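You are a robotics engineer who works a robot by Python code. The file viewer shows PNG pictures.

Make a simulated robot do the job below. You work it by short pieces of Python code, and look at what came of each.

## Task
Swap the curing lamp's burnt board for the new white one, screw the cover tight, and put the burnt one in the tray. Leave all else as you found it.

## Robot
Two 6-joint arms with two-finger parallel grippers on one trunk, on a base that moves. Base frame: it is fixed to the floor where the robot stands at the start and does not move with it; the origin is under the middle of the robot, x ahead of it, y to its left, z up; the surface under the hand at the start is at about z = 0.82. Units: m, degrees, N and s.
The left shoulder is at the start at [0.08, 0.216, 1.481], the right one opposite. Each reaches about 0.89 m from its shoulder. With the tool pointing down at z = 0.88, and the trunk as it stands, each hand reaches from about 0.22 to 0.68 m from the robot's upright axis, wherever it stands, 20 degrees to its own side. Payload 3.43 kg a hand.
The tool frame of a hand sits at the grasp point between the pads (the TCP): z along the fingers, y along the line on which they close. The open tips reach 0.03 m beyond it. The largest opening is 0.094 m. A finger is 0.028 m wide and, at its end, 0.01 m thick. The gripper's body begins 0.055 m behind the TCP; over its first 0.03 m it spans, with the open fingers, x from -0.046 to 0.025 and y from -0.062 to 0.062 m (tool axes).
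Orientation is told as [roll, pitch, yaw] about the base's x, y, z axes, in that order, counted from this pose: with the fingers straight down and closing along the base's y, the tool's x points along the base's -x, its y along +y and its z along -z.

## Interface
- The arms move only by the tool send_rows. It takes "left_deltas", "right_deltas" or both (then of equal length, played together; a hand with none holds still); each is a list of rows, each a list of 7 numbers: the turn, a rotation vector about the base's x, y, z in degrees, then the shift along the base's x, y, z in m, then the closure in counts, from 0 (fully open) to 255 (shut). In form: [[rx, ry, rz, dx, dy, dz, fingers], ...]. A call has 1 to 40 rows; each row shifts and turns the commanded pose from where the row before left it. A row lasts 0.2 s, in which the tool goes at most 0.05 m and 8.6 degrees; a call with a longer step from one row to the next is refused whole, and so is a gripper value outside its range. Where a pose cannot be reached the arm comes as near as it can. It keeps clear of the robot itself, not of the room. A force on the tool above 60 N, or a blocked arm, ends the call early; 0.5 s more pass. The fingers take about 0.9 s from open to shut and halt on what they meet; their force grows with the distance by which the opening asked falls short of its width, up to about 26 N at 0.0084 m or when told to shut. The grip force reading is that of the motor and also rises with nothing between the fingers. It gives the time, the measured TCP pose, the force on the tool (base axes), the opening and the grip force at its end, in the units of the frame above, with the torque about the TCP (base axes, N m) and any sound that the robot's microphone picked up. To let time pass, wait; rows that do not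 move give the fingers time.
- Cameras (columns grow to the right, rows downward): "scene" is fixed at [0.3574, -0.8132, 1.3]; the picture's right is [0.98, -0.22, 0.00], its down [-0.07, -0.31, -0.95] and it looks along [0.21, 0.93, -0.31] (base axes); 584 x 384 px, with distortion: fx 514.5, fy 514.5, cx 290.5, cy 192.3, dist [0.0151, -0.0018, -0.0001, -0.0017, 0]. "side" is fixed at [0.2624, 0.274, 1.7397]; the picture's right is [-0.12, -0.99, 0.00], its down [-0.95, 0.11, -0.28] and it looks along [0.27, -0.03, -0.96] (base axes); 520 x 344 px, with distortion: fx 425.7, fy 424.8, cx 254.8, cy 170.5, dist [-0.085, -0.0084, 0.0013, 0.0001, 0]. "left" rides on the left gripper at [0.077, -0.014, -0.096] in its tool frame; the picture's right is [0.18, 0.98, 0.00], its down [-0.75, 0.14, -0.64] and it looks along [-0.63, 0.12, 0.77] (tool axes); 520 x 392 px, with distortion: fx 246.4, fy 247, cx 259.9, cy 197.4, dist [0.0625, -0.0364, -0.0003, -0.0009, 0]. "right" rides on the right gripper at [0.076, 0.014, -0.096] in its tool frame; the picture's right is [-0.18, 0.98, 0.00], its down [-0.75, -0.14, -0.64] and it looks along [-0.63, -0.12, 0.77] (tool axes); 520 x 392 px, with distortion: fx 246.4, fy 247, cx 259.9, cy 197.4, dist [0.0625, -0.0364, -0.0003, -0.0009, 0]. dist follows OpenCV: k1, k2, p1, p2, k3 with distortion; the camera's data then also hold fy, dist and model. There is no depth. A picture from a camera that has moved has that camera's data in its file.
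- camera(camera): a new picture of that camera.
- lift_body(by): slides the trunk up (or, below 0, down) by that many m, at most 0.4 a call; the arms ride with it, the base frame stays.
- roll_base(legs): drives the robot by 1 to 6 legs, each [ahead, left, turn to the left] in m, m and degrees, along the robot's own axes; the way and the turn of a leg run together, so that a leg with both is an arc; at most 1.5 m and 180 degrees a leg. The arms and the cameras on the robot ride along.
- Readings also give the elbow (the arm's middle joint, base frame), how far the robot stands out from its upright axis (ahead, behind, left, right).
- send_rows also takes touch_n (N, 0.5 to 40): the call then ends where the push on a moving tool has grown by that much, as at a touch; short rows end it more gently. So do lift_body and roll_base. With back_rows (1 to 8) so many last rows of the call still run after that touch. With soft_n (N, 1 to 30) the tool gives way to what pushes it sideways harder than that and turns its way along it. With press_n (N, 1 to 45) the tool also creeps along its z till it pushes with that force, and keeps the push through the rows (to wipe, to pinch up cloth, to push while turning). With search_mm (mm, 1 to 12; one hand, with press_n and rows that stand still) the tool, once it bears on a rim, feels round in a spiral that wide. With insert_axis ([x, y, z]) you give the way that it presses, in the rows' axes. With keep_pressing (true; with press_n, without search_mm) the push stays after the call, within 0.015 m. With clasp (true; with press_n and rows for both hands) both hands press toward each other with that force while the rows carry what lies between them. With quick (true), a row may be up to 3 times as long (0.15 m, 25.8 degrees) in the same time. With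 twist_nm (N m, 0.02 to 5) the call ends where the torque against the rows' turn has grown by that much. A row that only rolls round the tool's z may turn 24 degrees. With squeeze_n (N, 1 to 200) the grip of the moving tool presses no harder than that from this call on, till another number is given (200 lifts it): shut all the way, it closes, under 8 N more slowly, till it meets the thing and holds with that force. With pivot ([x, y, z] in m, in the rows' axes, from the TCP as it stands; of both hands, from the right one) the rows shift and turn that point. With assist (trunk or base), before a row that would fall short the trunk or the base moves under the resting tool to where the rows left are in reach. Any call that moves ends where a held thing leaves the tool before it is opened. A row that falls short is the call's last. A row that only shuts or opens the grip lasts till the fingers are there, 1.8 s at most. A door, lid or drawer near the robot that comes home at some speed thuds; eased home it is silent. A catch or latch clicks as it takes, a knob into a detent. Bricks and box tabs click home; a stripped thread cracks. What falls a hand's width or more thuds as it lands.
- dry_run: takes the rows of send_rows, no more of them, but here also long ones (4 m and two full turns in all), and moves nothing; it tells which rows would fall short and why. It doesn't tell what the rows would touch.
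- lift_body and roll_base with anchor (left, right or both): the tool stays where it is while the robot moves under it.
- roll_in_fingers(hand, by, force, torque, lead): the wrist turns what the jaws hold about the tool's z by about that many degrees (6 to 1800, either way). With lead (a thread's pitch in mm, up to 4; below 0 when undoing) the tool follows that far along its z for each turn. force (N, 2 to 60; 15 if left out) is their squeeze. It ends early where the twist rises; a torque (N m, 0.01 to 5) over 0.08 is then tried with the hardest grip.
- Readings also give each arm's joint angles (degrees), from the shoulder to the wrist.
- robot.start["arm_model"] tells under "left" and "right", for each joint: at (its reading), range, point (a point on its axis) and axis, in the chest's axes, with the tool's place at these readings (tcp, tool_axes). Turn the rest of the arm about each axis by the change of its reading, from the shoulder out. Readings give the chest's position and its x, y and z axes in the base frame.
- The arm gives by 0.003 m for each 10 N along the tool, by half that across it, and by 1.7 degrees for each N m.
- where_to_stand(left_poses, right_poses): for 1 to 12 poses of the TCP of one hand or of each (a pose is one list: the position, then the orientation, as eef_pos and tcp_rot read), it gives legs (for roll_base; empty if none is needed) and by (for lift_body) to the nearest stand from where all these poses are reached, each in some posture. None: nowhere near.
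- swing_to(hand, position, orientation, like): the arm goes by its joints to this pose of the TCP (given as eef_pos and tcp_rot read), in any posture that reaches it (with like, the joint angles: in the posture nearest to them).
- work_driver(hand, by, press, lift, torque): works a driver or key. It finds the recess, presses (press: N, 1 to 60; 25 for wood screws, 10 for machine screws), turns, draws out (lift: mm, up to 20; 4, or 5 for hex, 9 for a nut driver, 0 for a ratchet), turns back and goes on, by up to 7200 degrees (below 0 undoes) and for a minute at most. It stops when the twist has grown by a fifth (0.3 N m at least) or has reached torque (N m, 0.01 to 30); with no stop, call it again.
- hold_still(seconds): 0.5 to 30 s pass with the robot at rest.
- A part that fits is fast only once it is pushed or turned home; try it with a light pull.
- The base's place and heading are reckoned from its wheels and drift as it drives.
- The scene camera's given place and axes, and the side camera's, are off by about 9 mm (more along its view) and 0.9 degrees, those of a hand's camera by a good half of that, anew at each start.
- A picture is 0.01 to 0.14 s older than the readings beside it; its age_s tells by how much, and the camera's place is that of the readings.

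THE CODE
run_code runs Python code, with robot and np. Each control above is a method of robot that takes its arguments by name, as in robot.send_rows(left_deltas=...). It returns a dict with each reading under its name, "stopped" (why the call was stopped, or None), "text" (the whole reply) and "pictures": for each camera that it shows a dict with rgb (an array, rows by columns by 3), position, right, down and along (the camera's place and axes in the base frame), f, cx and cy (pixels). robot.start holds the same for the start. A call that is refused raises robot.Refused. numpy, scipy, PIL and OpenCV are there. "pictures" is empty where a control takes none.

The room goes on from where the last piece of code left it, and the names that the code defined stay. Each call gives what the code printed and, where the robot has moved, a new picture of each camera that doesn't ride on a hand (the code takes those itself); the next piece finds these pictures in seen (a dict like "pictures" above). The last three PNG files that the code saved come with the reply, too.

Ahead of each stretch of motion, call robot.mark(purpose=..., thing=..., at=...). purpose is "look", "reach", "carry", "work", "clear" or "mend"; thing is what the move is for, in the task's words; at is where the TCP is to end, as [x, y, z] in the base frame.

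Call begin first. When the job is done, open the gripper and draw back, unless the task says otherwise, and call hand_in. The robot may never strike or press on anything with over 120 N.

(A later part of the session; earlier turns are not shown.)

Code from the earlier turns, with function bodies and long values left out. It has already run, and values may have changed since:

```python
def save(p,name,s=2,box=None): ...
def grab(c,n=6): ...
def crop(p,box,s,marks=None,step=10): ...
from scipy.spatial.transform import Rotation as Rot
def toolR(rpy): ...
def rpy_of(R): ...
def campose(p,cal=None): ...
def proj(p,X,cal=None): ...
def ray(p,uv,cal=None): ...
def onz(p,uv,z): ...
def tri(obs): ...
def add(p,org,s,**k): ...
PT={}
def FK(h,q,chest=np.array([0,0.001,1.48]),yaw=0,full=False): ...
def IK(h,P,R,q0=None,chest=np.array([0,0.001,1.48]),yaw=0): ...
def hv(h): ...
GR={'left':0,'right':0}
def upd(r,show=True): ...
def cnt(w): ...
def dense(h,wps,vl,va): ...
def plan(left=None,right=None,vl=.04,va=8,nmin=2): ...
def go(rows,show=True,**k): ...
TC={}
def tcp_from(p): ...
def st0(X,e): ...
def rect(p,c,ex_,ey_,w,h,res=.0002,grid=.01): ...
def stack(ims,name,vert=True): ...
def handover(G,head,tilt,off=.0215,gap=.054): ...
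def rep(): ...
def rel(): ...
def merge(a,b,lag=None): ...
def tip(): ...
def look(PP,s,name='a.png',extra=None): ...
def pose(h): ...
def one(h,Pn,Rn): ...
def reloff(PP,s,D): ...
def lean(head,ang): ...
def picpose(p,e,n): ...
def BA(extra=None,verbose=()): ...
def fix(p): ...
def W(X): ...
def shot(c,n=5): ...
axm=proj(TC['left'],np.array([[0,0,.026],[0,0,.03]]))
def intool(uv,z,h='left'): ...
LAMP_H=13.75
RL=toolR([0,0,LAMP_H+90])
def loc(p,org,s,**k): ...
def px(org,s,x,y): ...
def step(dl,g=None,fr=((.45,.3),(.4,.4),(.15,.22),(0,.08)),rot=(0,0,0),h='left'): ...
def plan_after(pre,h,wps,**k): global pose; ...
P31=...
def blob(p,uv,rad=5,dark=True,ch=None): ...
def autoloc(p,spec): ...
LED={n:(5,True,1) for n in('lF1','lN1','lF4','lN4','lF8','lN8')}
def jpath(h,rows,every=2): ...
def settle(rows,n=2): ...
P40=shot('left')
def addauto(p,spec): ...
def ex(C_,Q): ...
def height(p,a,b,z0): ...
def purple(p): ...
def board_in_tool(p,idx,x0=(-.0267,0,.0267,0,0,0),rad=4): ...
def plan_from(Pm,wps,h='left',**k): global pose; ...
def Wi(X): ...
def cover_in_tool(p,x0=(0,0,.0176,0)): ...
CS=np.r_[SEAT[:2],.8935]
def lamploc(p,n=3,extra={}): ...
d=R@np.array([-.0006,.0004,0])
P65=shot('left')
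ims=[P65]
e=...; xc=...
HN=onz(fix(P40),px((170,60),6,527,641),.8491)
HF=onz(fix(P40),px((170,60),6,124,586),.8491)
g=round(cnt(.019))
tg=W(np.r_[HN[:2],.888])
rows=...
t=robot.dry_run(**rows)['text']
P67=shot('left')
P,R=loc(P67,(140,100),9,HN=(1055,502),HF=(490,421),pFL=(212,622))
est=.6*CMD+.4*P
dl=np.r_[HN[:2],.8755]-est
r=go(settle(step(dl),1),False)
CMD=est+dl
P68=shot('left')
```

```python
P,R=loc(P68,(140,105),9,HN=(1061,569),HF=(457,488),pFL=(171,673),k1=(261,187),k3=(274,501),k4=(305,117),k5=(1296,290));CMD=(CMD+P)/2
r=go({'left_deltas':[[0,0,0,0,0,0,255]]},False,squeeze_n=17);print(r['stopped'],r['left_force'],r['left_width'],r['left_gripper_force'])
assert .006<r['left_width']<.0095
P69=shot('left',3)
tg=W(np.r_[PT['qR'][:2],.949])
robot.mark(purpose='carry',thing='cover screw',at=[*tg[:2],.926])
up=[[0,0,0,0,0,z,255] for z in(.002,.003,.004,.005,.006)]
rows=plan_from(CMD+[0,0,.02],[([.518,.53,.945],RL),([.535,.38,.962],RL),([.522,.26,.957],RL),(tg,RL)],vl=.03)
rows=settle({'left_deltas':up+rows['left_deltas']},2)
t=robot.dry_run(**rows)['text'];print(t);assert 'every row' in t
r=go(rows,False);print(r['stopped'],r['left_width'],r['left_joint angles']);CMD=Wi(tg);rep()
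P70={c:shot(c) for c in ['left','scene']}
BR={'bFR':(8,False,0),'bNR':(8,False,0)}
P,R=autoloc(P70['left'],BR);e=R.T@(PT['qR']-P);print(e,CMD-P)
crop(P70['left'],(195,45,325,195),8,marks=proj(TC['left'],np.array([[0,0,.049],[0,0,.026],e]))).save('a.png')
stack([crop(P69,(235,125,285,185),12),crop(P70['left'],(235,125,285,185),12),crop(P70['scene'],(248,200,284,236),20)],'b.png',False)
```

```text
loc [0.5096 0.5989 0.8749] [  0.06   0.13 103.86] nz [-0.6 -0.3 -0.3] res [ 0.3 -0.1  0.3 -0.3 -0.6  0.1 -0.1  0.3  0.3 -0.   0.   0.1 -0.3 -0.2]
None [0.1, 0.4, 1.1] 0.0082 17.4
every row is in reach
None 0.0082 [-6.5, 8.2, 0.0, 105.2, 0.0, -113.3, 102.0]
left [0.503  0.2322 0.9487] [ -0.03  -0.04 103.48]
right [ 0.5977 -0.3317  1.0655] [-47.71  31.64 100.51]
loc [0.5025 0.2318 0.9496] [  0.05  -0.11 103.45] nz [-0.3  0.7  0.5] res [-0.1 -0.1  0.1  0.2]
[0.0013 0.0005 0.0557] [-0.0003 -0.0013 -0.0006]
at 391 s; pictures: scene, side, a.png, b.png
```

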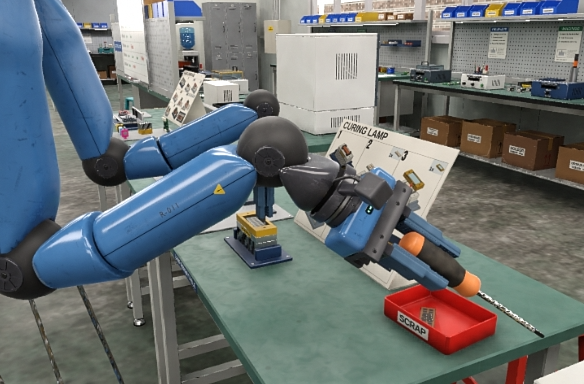

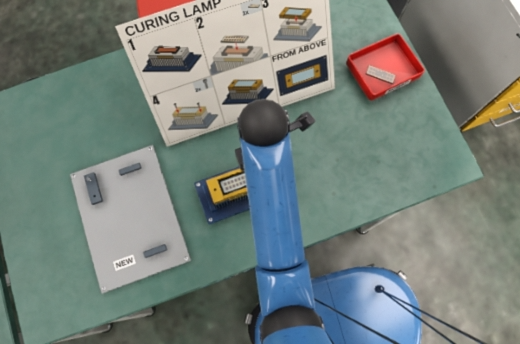

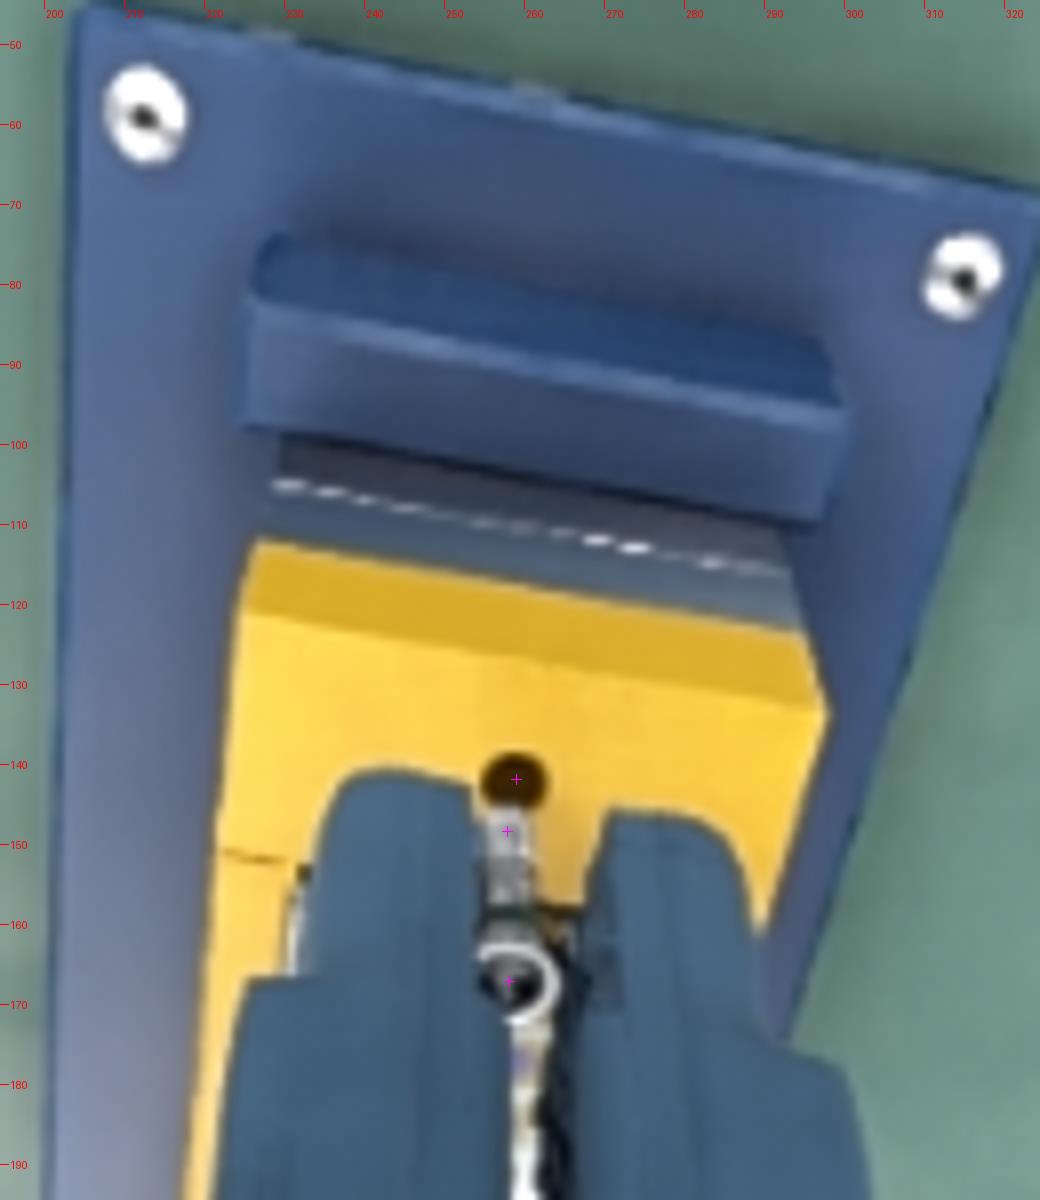

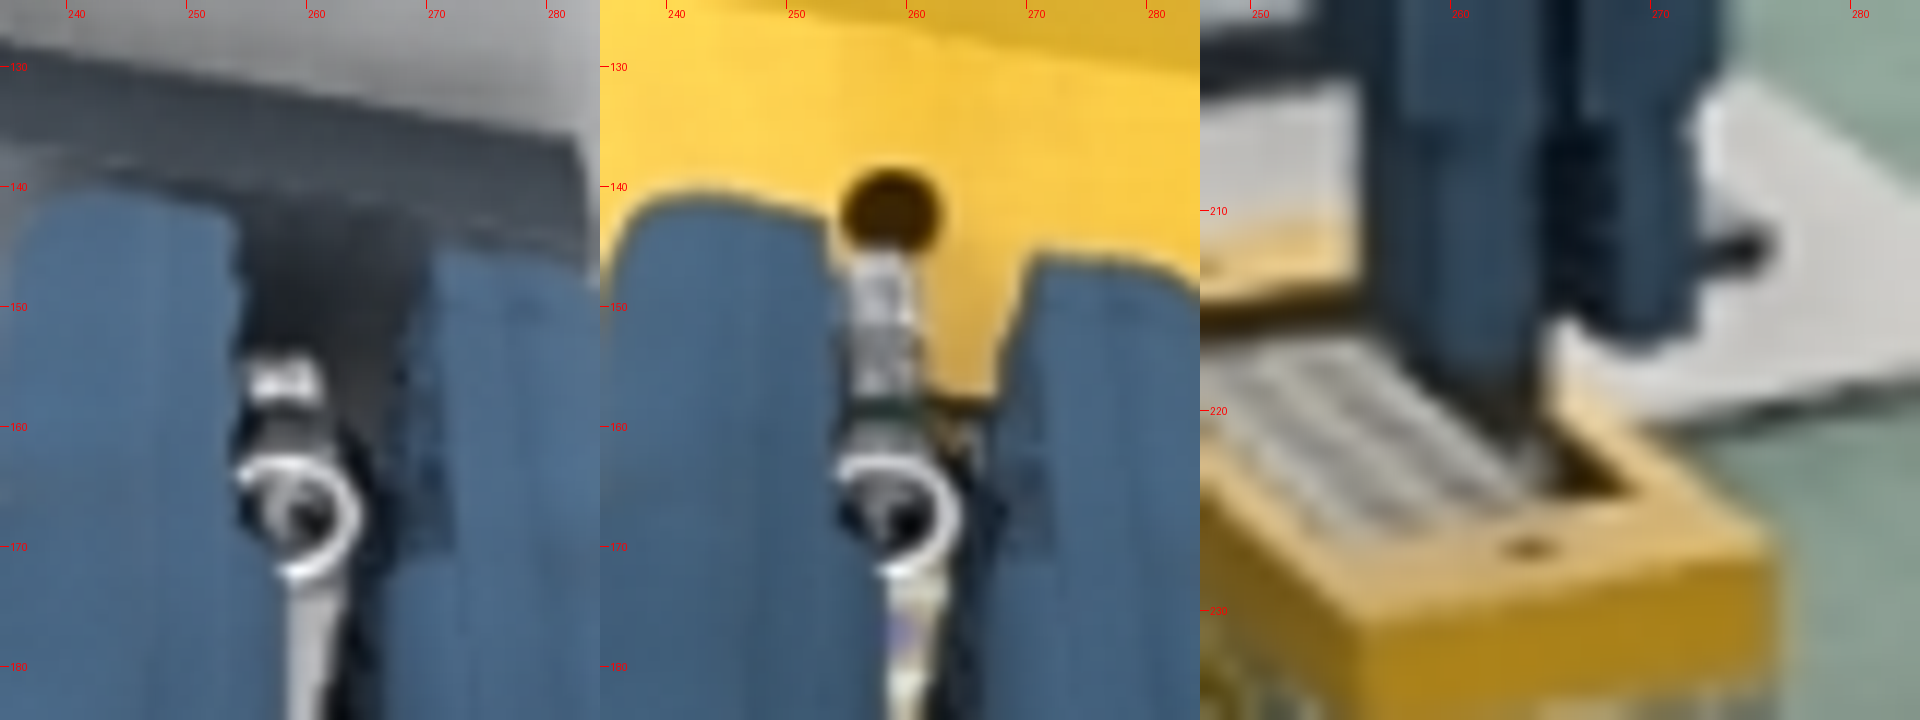

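```python
QR=onz(fix(P70['left']),px((195,45),8,515,782),.8937);print(QR)
est=.65*CMD+.35*P;dl=np.r_[QR[:2],.9452]-est
r=go(settle(step(dl,fr=((.5,.35),(.4,.4),(.1,.25))),1),False);CMD=est+dl
P71=shot('left');P,R=autoloc(P71,BR);e=R.T@(QR-P);print(e)
ims=[crop(P71,(235,125,285,185),12,marks=proj(TC['left'],np.array([[0,0,.049],e])))]
if np.hypot(*e[:2])<.0007:
    r=go({'left_deltas':[[0,0,0,*(R@np.r_[e[:2],0])[:2]*.6,-.0008,255]]+[[0,0,0,0,0,-z,255] for z in [.001]*3+[.0017]*7+[.0008]*6]},False,touch_n=2.5);print(r['stopped'],r['left_force'],r['left_width'])
    P72=shot('left');P,R=autoloc(P72,BR);print(R.T@(QR-P));ims.append(crop(P72,(235,125,285,185),12,marks=axm))
stack(ims,'a.png',False)
```

```text
[0.5022 0.2307 0.8937]
loc [0.5021 0.2309 0.9463] [ -0.04  -0.07 103.36] nz [0.3 0.2 0.3] res [-0.1 -0.   0.1  0.1]
[ 0.0002 -0.0001  0.0526]
stopped in row 17 (left hand): the force on the tool changed by as much as was asked; the commanded pose now lies on the row's line, as far along as the tool got [-0.7, 0.7, 0.0] 0.0082
loc [0.502  0.2307 0.927 ] [  0.01  -0.01 103.37] nz [ 1.  -0.   0.6] res [-0.2 -0.1  0.1  0.1]
[ 0.     -0.0003  0.0333]
at 396 s; pictures: scene, side, a.png
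```

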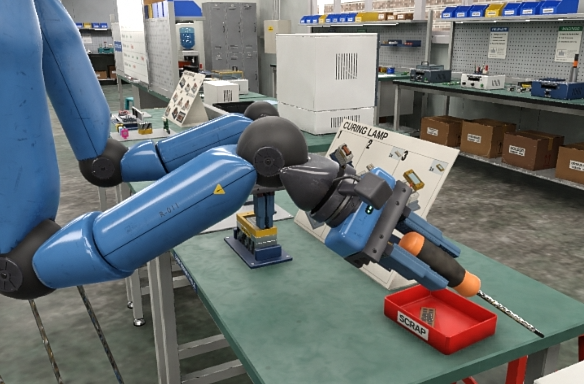

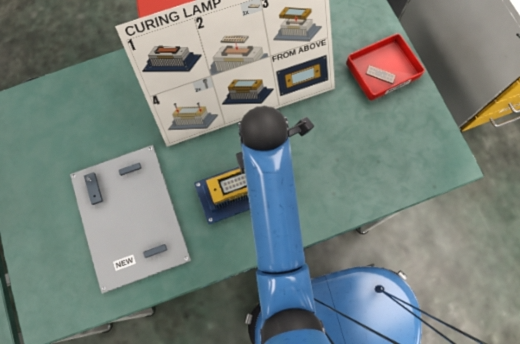

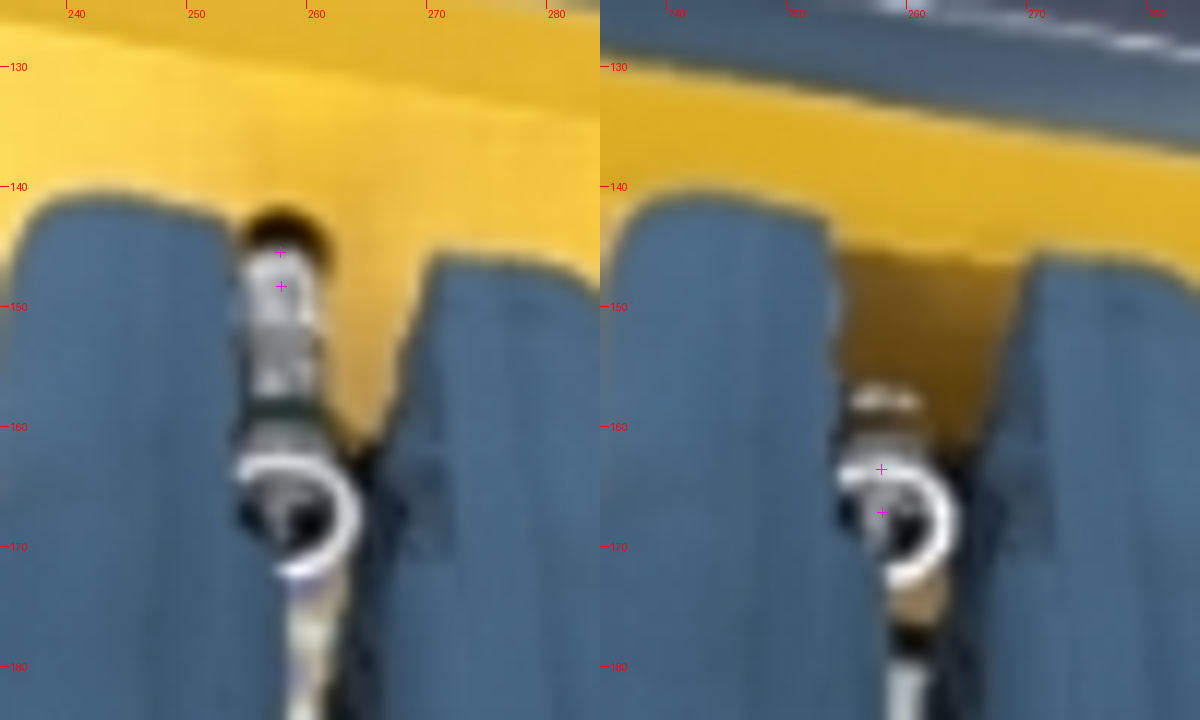

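```python
P_a=pose('left')[0]
robot.mark(purpose='work',thing='cover screw',at=P_a.tolist())
r=upd(robot.roll_in_fingers(hand='left',by=1800,lead=.45,force=15));print(pose('left')[0]-P_a)
P73={c:shot(c) for c in ['left','scene']}
stack([crop(P73['left'],(200,110,320,220),8,marks=axm),crop(P73['scene'],(245,205,285,245),16)],'a.png',False)
save(P73['left'],'b.png',2)
```

```text
t: 462.8
left_eef_pos: [0.5034, 0.2325, 0.9255]
left_tcp_rot: [0.2, 0.0, -49.4]
left_force: [-0.1, 0.4, -0.8]
left_mean force: [-0.25, 0.25, 0.29]
left_torque: [0.0, 0.02, 0.0]
left_width: 0.0151
left_gripper_force: 0.0
left_joint angles: [-6.6, 7.1, 0.0, 102.1, 0.0, -109.0, -50.6]
left_elbow: [0.1881, 0.225, 1.059]
right_eef_pos: [0.598, -0.332, 1.065]
right_tcp_rot: [-47.7, 31.7, 100.6]
right_force: [0.0, 0.8, -1.0]
right_mean force: [0.23, -0.07, -0.81]
right_torque: [0.01, 0.04, -0.02]
right_width: 0.0298
right_gripper_force: 25.9
right_joint angles: [25.1, -7.5, 0.0, 128.4, 2.0, -65.9, -131.9]
right_elbow: [0.156, -0.2006, 1.0543]
trunk travel left (down, up): [-0.747, 0.093]
robot x, y, heading: [0.0599, -0.0025, 8.0]
stands out: [0.53, 0.381, 0.326, 0.459]
chest position: [0.06, -0.0015, 1.4162]
chest axes: [[0.9906, 0.1368, -0.0004], [-0.1368, 0.9906, 0.0001], [0.0004, 0.0, 1.0]]
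fingers rolled: 1552.0
strokes: 11
stopped: it turns too hard, or the strokes slip, at about 0.09 N m
[ 0.0007  0.0012 -0.0008]
at 463 s; pictures: scene, side, a.png, b.png
```

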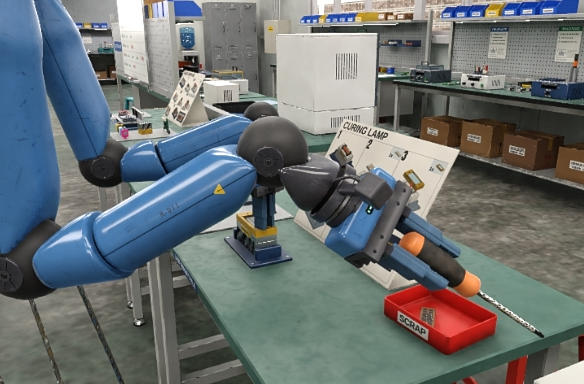

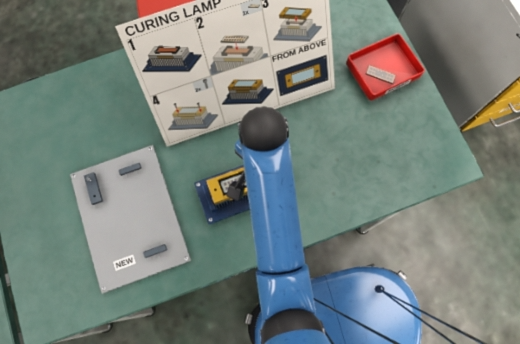

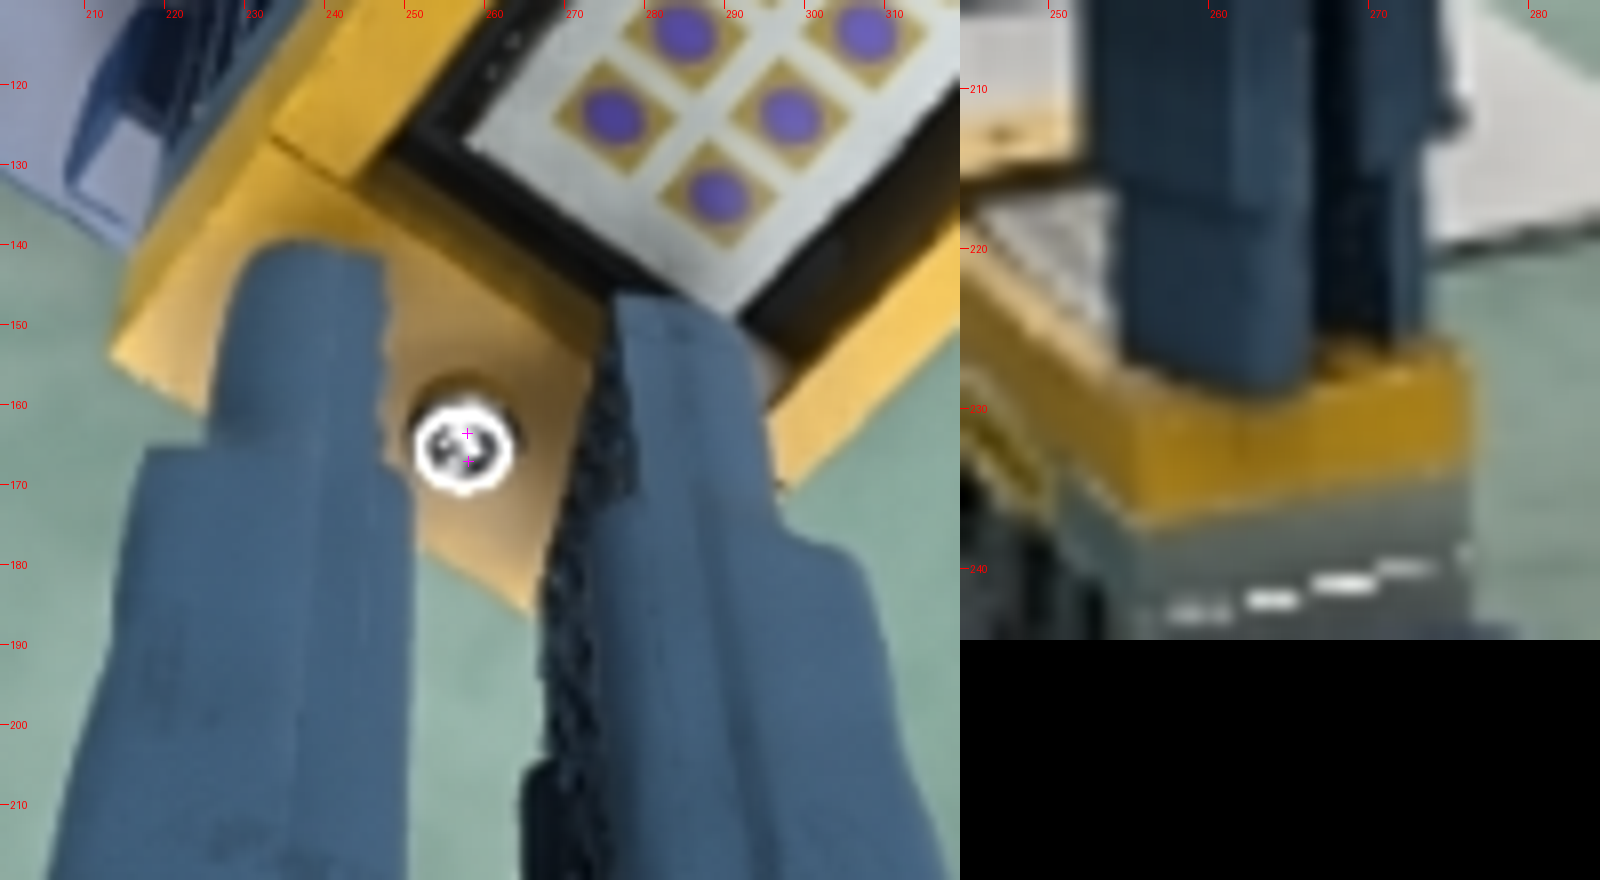

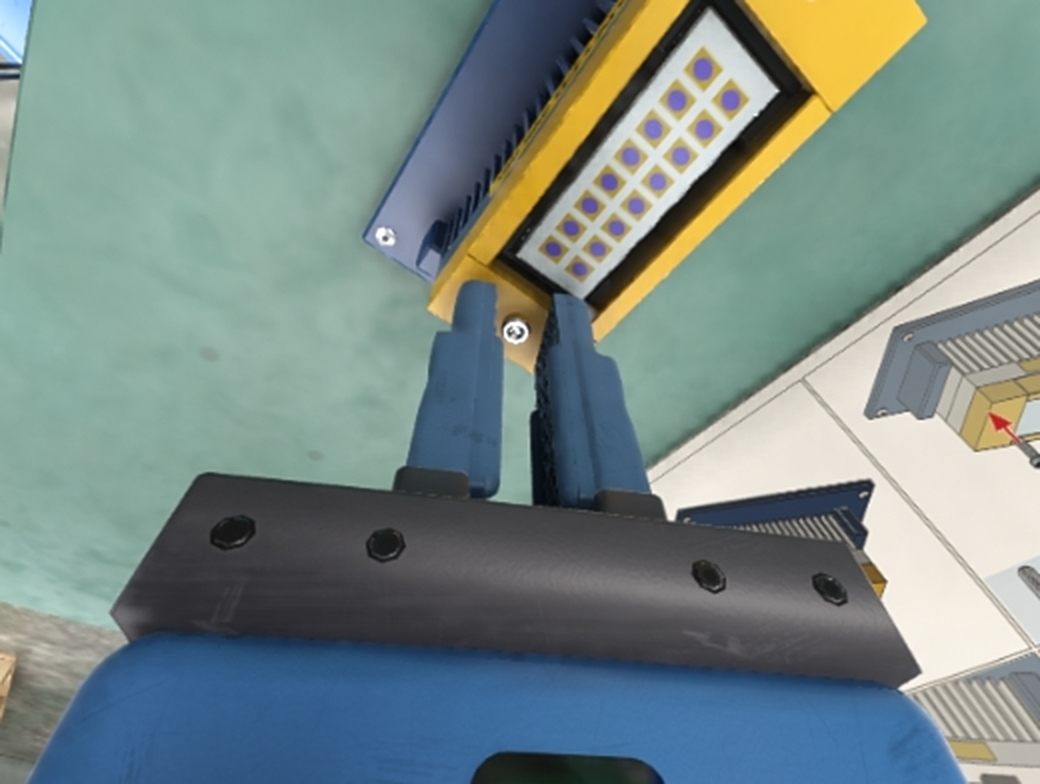

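```python
P,R=lamploc(P73['left'],6);CMD=P.copy();GR['left']=round(cnt(.0151))
o,d=ray(fix(P73['left']),px((200,110),8,463,447));t_=(QR-o)[:2]@d[:2]/(d[:2]@d[:2]);print('head top',o+d*t_)
RL2=toolR([0,0,LAMP_H-90]);g=round(cnt(.019));tg=W(np.r_[HF[:2],.888])
robot.mark(purpose='reach',thing='cover screw',at=[*tg[:2],.8756])
rows=settle(plan_from(CMD,[(W(CMD)+[0,0,.012],R,g),([.515,.33,.945],toolR([0,0,-57])),([.54,.53,.925],toolR([0,0,-72])),(tg+[-.001,-.005,.012],RL2),(tg,RL2)],vl=.03),2)
t=robot.dry_run(**rows)['text'];print(t);assert 'every row' in t
r=go(rows,False);print(r['stopped'],r['left_width']);CMD=Wi(tg);rep()
P74=shot('left')
crop(P74,(160,90,330,190),9,marks=proj(fix(P74),np.array([HF,PT['pFL'],PT['hN'],PT['hF'],PT['k1'],PT['k2'],PT['k3']]))).save('a.png')
```

```text
loc [0.5021 0.2311 0.9249] [  0.14  -0.28 -49.28] nz [ 0.5 -0.8  0.2] res [ 0.1  0.   0.1  0.   0.   0.  -0.   0.1 -0.1  0.1 -0.1  0.1  0.1 -0.1  0.1 -0.1 -0.  -0.1  0.  -0.  -0.1  0.  -0.1  0.1]
head top [0.5021 0.2306 0.8966]
every row is in reach
None 0.0194
left [0.5469 0.6107 0.8892] [  0.12   0.09 -76.11]
right [ 0.5975 -0.3318  1.0656] [-47.71  31.64 100.46]
at 467 s; pictures: scene, side, a.png
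```

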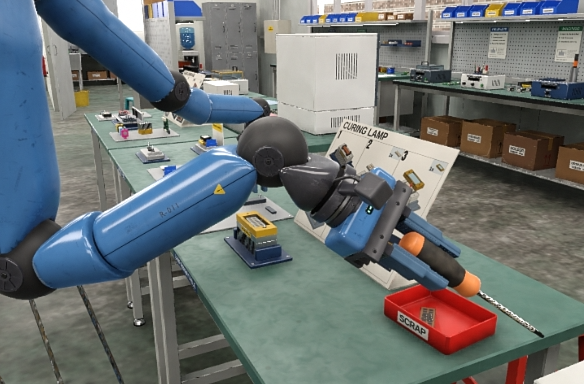

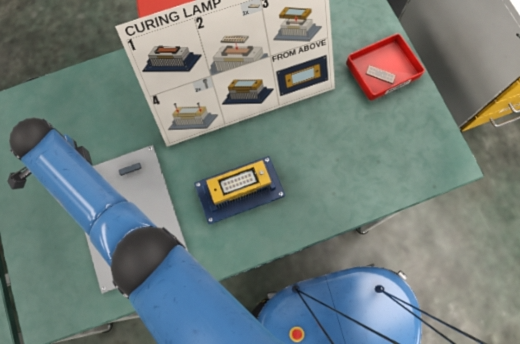

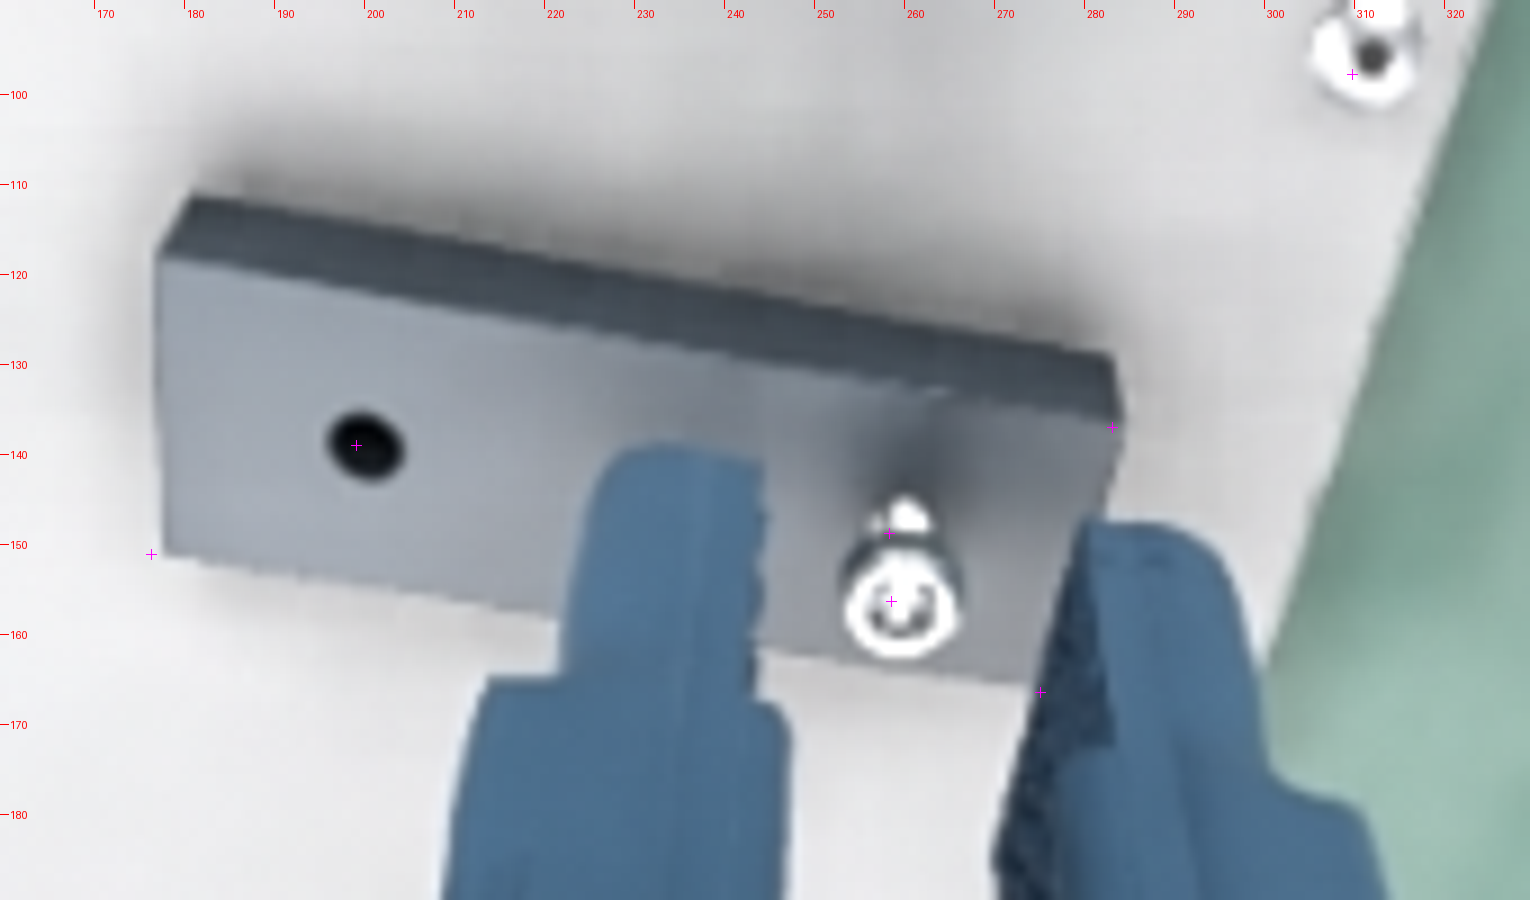

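```python
import inspect
rep()
print(CMD, HF, GR, axm)
p=shot('left')
stack([crop(p,(160,90,300,190),8,[axm[0]])],'a.png')
```

```text
left [0.5469 0.6107 0.8892] [  0.12   0.09 -76.11]
right [ 0.5975 -0.3318  1.0656] [-47.71  31.64 100.46]
[0.5481 0.6094 0.888 ] [0.5481 0.6094 0.8491] {'left': 203.0, 'right': 255.0} [[258.0073 167.2017]
 [257.9804 163.6291]]
at 467 s; pictures: a.png
```

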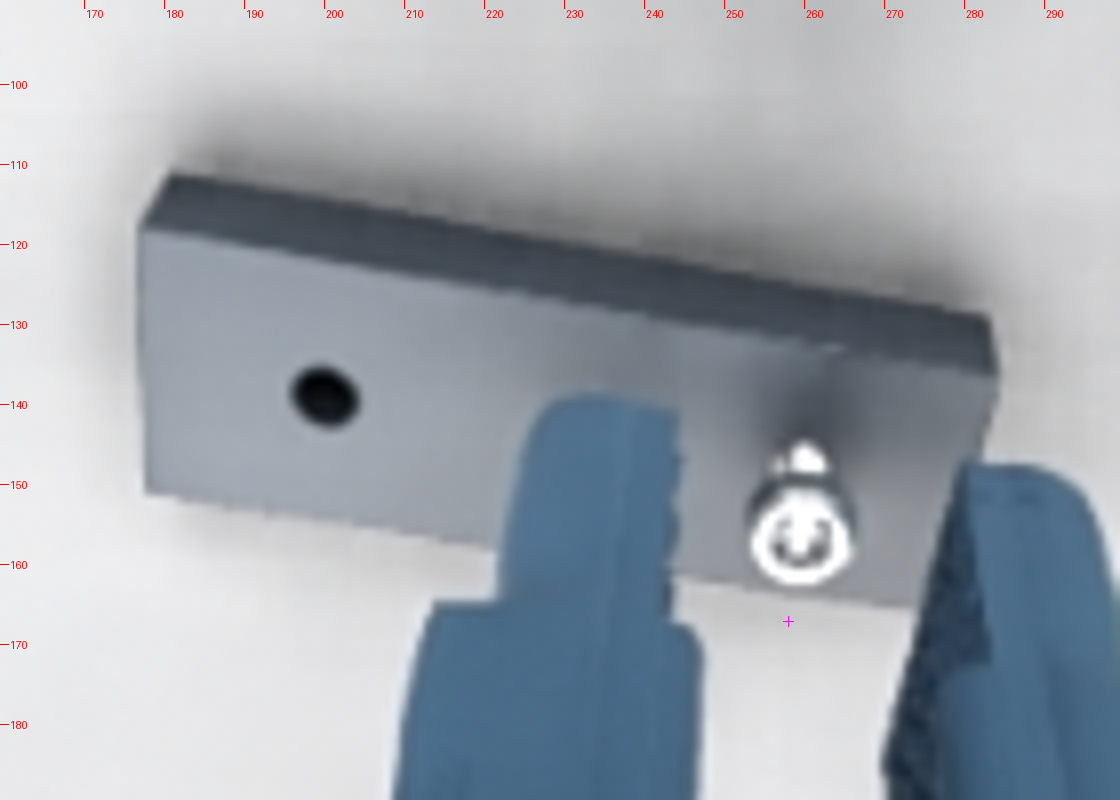

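```python
org=(160,90);s=8
P,R=loc(p,org,s,hN=(325,397),k2=(147,492),k3=(1000,376))
hd=px(org,s,801,540)
print(onz(fix(p),hd,.8491), HF)
for z in (.037,.039,.041): print(z,intool(hd,z)*1000, R@intool(hd,z)*1000 if isinstance(R,np.ndarray) else R.apply(intool(hd,z))*1000)
for z in (.0264,): print(intool(axm[0],z)*1000)
print({k:np.round(v,4).tolist() for k,v in PT.items()})
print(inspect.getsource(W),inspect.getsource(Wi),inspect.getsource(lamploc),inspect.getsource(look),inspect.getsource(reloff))
```

```text
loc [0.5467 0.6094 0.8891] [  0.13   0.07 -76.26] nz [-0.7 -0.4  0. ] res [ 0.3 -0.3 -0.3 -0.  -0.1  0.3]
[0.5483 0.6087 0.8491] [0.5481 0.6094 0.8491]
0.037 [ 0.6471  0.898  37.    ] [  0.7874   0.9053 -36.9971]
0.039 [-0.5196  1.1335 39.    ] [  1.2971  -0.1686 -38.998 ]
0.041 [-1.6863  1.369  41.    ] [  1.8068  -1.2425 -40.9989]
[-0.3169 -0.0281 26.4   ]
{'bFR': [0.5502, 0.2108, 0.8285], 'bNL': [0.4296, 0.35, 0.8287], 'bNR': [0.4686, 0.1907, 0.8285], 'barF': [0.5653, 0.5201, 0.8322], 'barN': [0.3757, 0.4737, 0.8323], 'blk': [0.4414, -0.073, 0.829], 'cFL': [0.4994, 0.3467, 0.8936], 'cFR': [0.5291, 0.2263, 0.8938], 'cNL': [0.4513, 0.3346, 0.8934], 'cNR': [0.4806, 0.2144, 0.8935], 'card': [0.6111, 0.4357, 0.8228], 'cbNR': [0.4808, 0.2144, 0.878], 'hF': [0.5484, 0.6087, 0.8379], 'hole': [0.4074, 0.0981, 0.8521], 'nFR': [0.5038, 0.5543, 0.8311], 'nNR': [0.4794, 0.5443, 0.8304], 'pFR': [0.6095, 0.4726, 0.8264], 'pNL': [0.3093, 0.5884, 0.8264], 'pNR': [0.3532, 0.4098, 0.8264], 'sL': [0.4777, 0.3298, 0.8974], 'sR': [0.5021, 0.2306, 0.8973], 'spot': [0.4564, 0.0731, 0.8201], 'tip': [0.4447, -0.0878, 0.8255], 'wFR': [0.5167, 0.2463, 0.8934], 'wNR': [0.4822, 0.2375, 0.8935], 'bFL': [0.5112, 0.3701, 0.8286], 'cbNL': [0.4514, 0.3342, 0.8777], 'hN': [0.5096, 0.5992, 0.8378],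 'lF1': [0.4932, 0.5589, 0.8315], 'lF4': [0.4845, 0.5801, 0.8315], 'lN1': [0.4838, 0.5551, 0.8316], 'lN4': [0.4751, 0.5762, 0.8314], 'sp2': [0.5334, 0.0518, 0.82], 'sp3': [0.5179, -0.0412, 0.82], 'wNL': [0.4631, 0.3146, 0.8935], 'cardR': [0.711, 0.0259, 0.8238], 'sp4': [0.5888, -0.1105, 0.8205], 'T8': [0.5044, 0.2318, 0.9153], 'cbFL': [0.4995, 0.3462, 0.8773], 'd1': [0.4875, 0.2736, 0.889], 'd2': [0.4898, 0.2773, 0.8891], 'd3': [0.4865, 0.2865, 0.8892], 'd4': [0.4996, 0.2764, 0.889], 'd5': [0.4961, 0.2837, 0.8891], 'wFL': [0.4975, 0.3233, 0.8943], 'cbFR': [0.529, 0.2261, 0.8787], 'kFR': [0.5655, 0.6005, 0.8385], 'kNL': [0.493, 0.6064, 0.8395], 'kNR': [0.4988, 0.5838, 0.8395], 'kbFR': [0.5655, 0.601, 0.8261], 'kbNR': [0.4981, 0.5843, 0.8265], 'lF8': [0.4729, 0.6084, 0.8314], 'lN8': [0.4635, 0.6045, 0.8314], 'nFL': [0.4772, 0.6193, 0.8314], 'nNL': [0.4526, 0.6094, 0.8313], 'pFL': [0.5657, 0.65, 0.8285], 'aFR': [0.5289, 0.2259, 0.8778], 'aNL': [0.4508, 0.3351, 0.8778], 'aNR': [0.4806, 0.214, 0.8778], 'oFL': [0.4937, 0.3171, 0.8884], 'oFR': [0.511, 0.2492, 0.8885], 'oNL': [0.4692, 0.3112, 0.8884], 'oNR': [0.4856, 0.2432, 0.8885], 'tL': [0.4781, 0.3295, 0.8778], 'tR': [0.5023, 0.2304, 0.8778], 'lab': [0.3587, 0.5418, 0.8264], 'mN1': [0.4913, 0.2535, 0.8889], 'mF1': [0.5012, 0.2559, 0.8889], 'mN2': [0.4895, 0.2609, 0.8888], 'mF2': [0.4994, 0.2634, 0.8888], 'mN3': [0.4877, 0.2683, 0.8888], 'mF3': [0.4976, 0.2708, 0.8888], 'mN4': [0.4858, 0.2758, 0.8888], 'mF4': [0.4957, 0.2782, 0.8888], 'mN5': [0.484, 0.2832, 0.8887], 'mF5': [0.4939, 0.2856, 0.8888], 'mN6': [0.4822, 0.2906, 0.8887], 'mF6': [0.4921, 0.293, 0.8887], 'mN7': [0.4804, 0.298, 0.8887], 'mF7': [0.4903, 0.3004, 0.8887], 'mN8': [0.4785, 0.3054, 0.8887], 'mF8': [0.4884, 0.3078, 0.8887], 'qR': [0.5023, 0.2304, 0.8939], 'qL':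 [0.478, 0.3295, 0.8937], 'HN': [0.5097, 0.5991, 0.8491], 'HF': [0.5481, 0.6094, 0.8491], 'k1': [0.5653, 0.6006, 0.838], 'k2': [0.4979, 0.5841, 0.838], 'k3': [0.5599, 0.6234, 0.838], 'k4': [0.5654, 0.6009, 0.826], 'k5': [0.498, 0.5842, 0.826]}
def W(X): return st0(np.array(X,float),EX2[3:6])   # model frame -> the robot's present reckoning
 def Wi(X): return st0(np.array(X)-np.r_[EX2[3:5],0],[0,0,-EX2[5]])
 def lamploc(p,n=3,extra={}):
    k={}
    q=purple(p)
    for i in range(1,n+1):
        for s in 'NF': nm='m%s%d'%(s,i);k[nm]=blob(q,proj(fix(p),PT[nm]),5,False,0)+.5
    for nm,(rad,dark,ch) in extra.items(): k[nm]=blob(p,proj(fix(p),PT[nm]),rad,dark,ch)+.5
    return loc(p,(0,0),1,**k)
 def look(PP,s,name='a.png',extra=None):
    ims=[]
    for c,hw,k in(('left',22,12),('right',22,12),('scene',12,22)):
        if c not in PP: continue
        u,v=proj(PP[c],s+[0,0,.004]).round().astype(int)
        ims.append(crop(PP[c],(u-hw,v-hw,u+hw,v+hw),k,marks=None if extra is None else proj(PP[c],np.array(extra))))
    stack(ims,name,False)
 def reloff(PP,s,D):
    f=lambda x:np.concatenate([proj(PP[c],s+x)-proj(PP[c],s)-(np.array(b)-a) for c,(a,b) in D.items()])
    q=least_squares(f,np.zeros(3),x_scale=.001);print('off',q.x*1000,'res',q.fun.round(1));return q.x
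at 467 s; pictures: none, as the robot has not moved
```

```python
est=.65*CMD+.35*P
T=np.array([.5483,.6088,.8755])
dl=T-est;print(dl*1000)
robot.mark(purpose='reach',thing='cover screw in the holder',at=W(T).tolist())
r=go(settle(step(dl),1),touch_n=4);CMD=CMD+dl
p=shot('left')
stack([crop(p,(160,90,300,190),8,[axm[0]])],'a.png')
```

```text
[  0.6554  -0.5848 -12.8896]
t: 468.0
left_eef_pos: [0.5491, 0.61, 0.8757]
left_tcp_rot: [0.1, 0.2, -76.1]
left_force: [-0.3, -0.9, 0.4]
left_torque: [-0.02, 0.01, 0.0]
left_width: 0.0194
left_gripper_force: 0.0
left_joint angles: [33.4, 45.1, 0.0, 32.4, -0.1, -77.3, -117.4]
left_elbow: [0.3203, 0.4078, 1.1864]
right_eef_pos: [0.5979, -0.3319, 1.065]
right_tcp_rot: [-47.7, 31.7, 100.5]
right_force: [0.3, -0.6, -0.5]
right_torque: [0.02, 0.02, 0.0]
right_width: 0.0298
right_gripper_force: 26.1
right_joint angles: [25.1, -7.5, 0.0, 128.4, 2.0, -65.9, -131.9]
right_elbow: [0.156, -0.2006, 1.0543]
left joints allow a turn about the tool's z of: [50.0, -290.0]
trunk travel left (down, up): [-0.747, 0.093]
robot x, y, heading: [0.0599, -0.0025, 8.0]
stands out: [0.621, 0.381, 0.641, 0.459]
chest position: [0.0599, -0.0013, 1.4162]
chest axes: [[0.9906, 0.1368, -0.0003], [-0.1368, 0.9906, 0.0], [0.0003, 0.0001, 1.0]]
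at 468 s; pictures: scene, side, a.png
```

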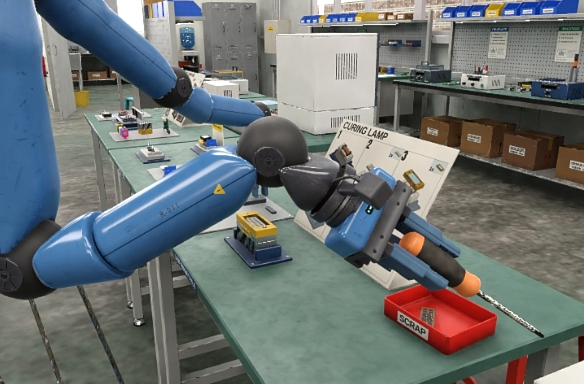

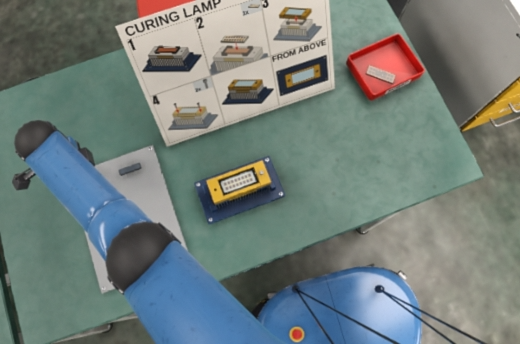

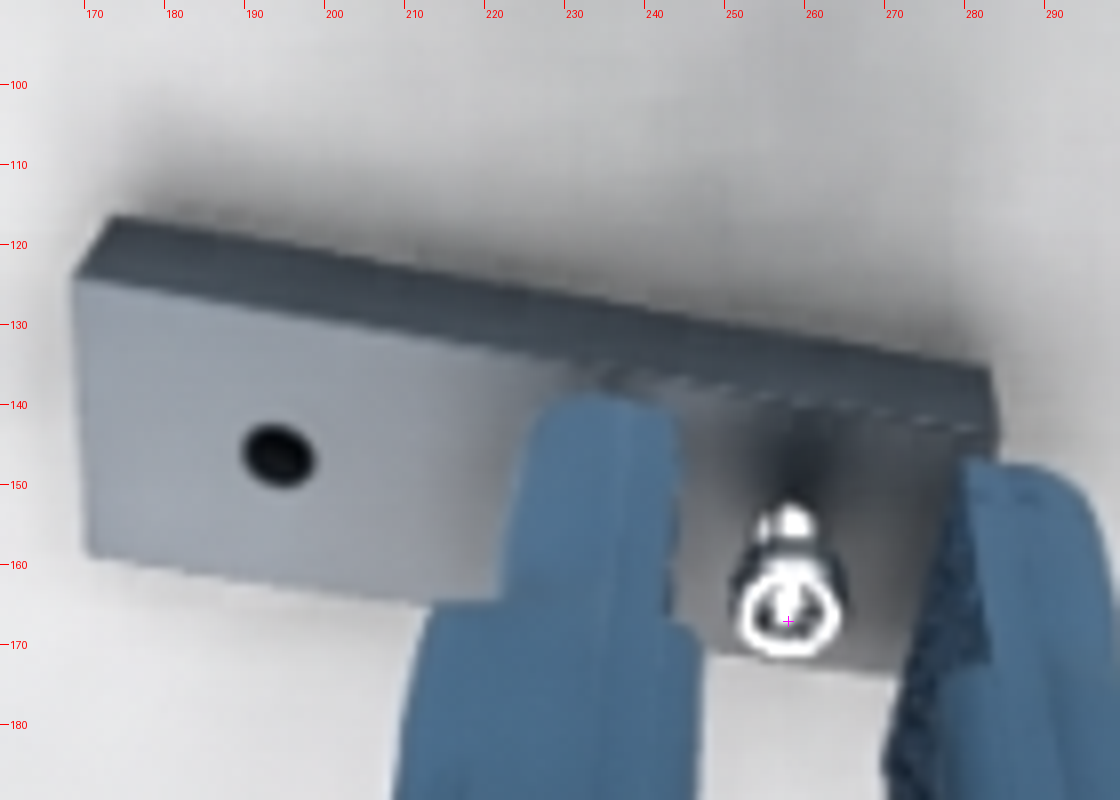

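```python
P,R=loc(p,org,s,hN=(279,456),k2=(87,555),k3=(1001,432))
hd=px(org,s,790,612)
print(onz(fix(p),hd,.8491), intool(hd,P[2]-.8491)*1000)
if np.linalg.norm(intool(hd,P[2]-.8491)[:2])<.001:
    robot.mark(purpose='reach',thing='cover screw in the holder',at=W(T).tolist())
    r=go({'left_deltas':[[0]*6+[255]]*2},squeeze_n=17)
    p=shot('left')
    stack([crop(p,(160,90,300,190),8,[axm[0]])],'a.png')
```

```text
loc [0.5483 0.6084 0.8763] [  0.32   0.12 -76.13] nz [ 0.1 -0.7 -0.2] res [ 0.2 -0.4 -0.1 -0.  -0.1  0.4]
[0.5485 0.6086 0.8491] [ 0.0448  0.0608 27.2054]
t: 469.4
left_eef_pos: [0.5477, 0.6098, 0.8764]
left_tcp_rot: [0.1, 0.2, -76.1]
left_force: [-0.4, 0.3, -0.2]
left_mean force: [-0.12, -0.12, -0.14]
left_torque: [-0.01, 0.03, 0.04]
left_width: 0.0083
left_gripper_force: 18.6
left_joint angles: [33.4, 45.3, 0.0, 32.1, -0.1, -77.2, -117.3]
left_elbow: [0.3209, 0.4081, 1.1853]
right_eef_pos: [0.5979, -0.3319, 1.065]
right_tcp_rot: [-47.7, 31.7, 100.5]
right_force: [-0.4, -0.2, -0.9]
right_mean force: [0.05, 0.01, -0.79]
right_torque: [0.07, 0.03, -0.02]
right_width: 0.0298
right_gripper_force: 26.3
right_joint angles: [25.1, -7.5, 0.0, 128.4, 2.0, -65.9, -131.9]
right_elbow: [0.156, -0.2006, 1.0543]
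left joints allow a turn about the tool's z of: [50.0, -290.0]
trunk travel left (down, up): [-0.747, 0.093]
robot x, y, heading: [0.0599, -0.0025, 8.0]
stands out: [0.622, 0.381, 0.641, 0.459]
chest position: [0.0599, -0.0014, 1.4162]
chest axes: [[0.9906, 0.1368, -0.0003], [-0.1368, 0.9906, 0.0], [0.0003, 0.0, 1.0]]
at 469 s; pictures: scene, side, a.png
```

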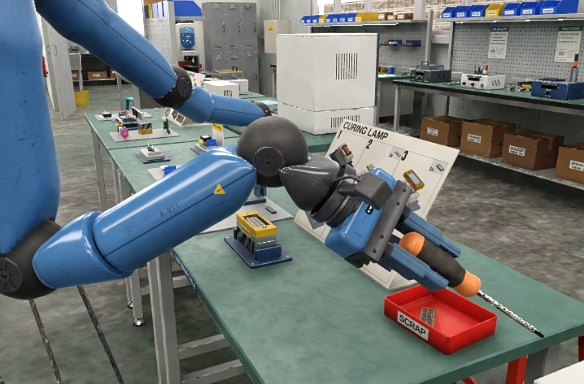

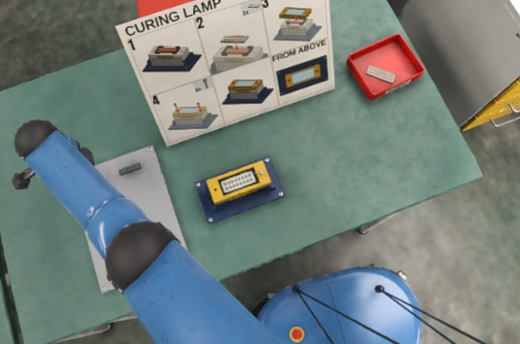

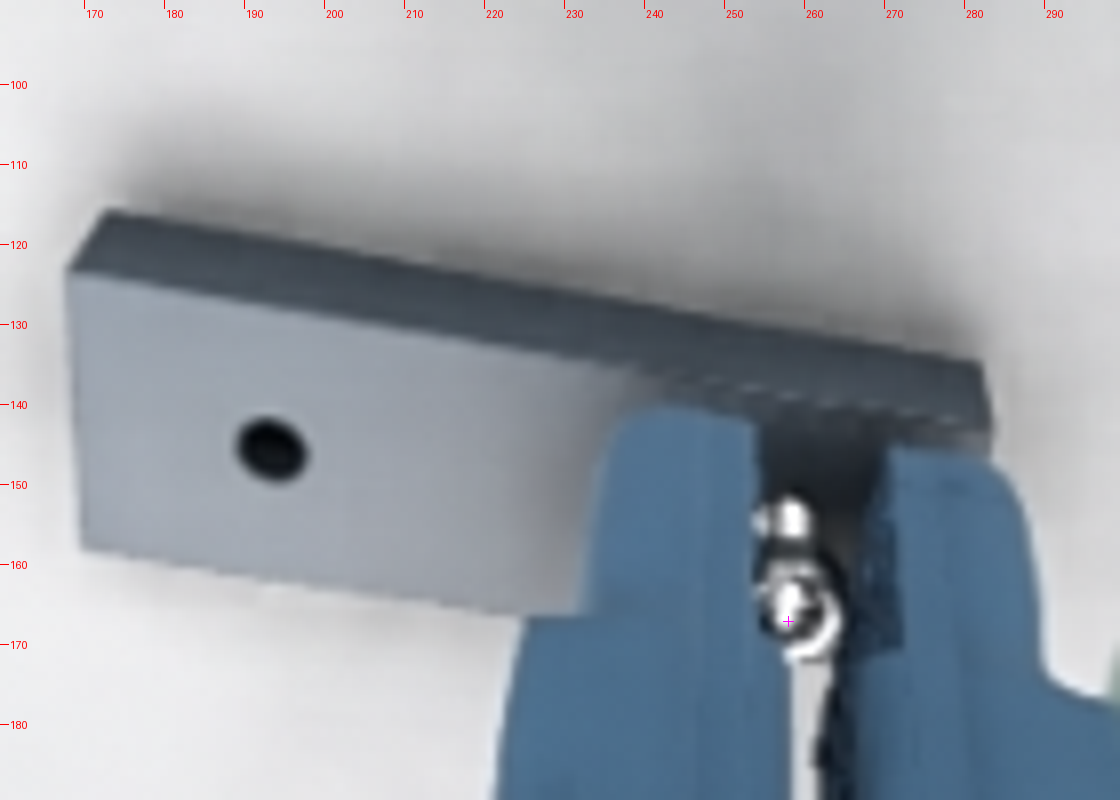

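```python
qL=PT['qL']
lift={'left_deltas':[[0,0,0,0,0,dz,255] for dz in (.003,.005,.006,.008)]}
C1=CMD+[0,0,.022]
Tq=np.r_[qL[:2],.950]
wps=[(W([C1[0]-.002,C1[1]-.008,.925]),RL2),(W([.525,.52,.955]),RL2),(W([qL[0]+.008,qL[1]+.035,.957]),RL2),(W(Tq),RL2)]
rows=plan_from(C1,wps,vl=.032)
allr=settle({'left_deltas':lift['left_deltas']+rows['left_deltas']},2)
print(np.round(CMD+np.cumsum(np.array(allr['left_deltas'])[:,3:6],0),4), np.array(allr['left_deltas'])[:,:3].sum(0))
print(robot.dry_run(**allr)['text'])
```

```text
[[0.5488 0.6088 0.8781]
 [0.5488 0.6088 0.8831]
 [0.5488 0.6088 0.8891]
 [0.5488 0.6088 0.8971]
 [0.5484 0.6071 0.9075]
 [0.546  0.5975 0.9287]
 [0.5388 0.5709 0.9441]
 [0.5308 0.5414 0.9525]
 [0.5228 0.5109 0.9552]
 [0.5149 0.4802 0.9559]
 [0.5072 0.4495 0.9564]
 [0.4995 0.4187 0.9568]
 [0.492  0.3879 0.957 ]
 [0.4847 0.357  0.9565]
 [0.4802 0.3369 0.9519]
 [0.4785 0.3294 0.95  ]
 [0.4785 0.3294 0.95  ]
 [0.4785 0.3294 0.95  ]] [-0.1755  0.048  -0.1534]
every row is in reach
at 469 s; pictures: scene, side
```

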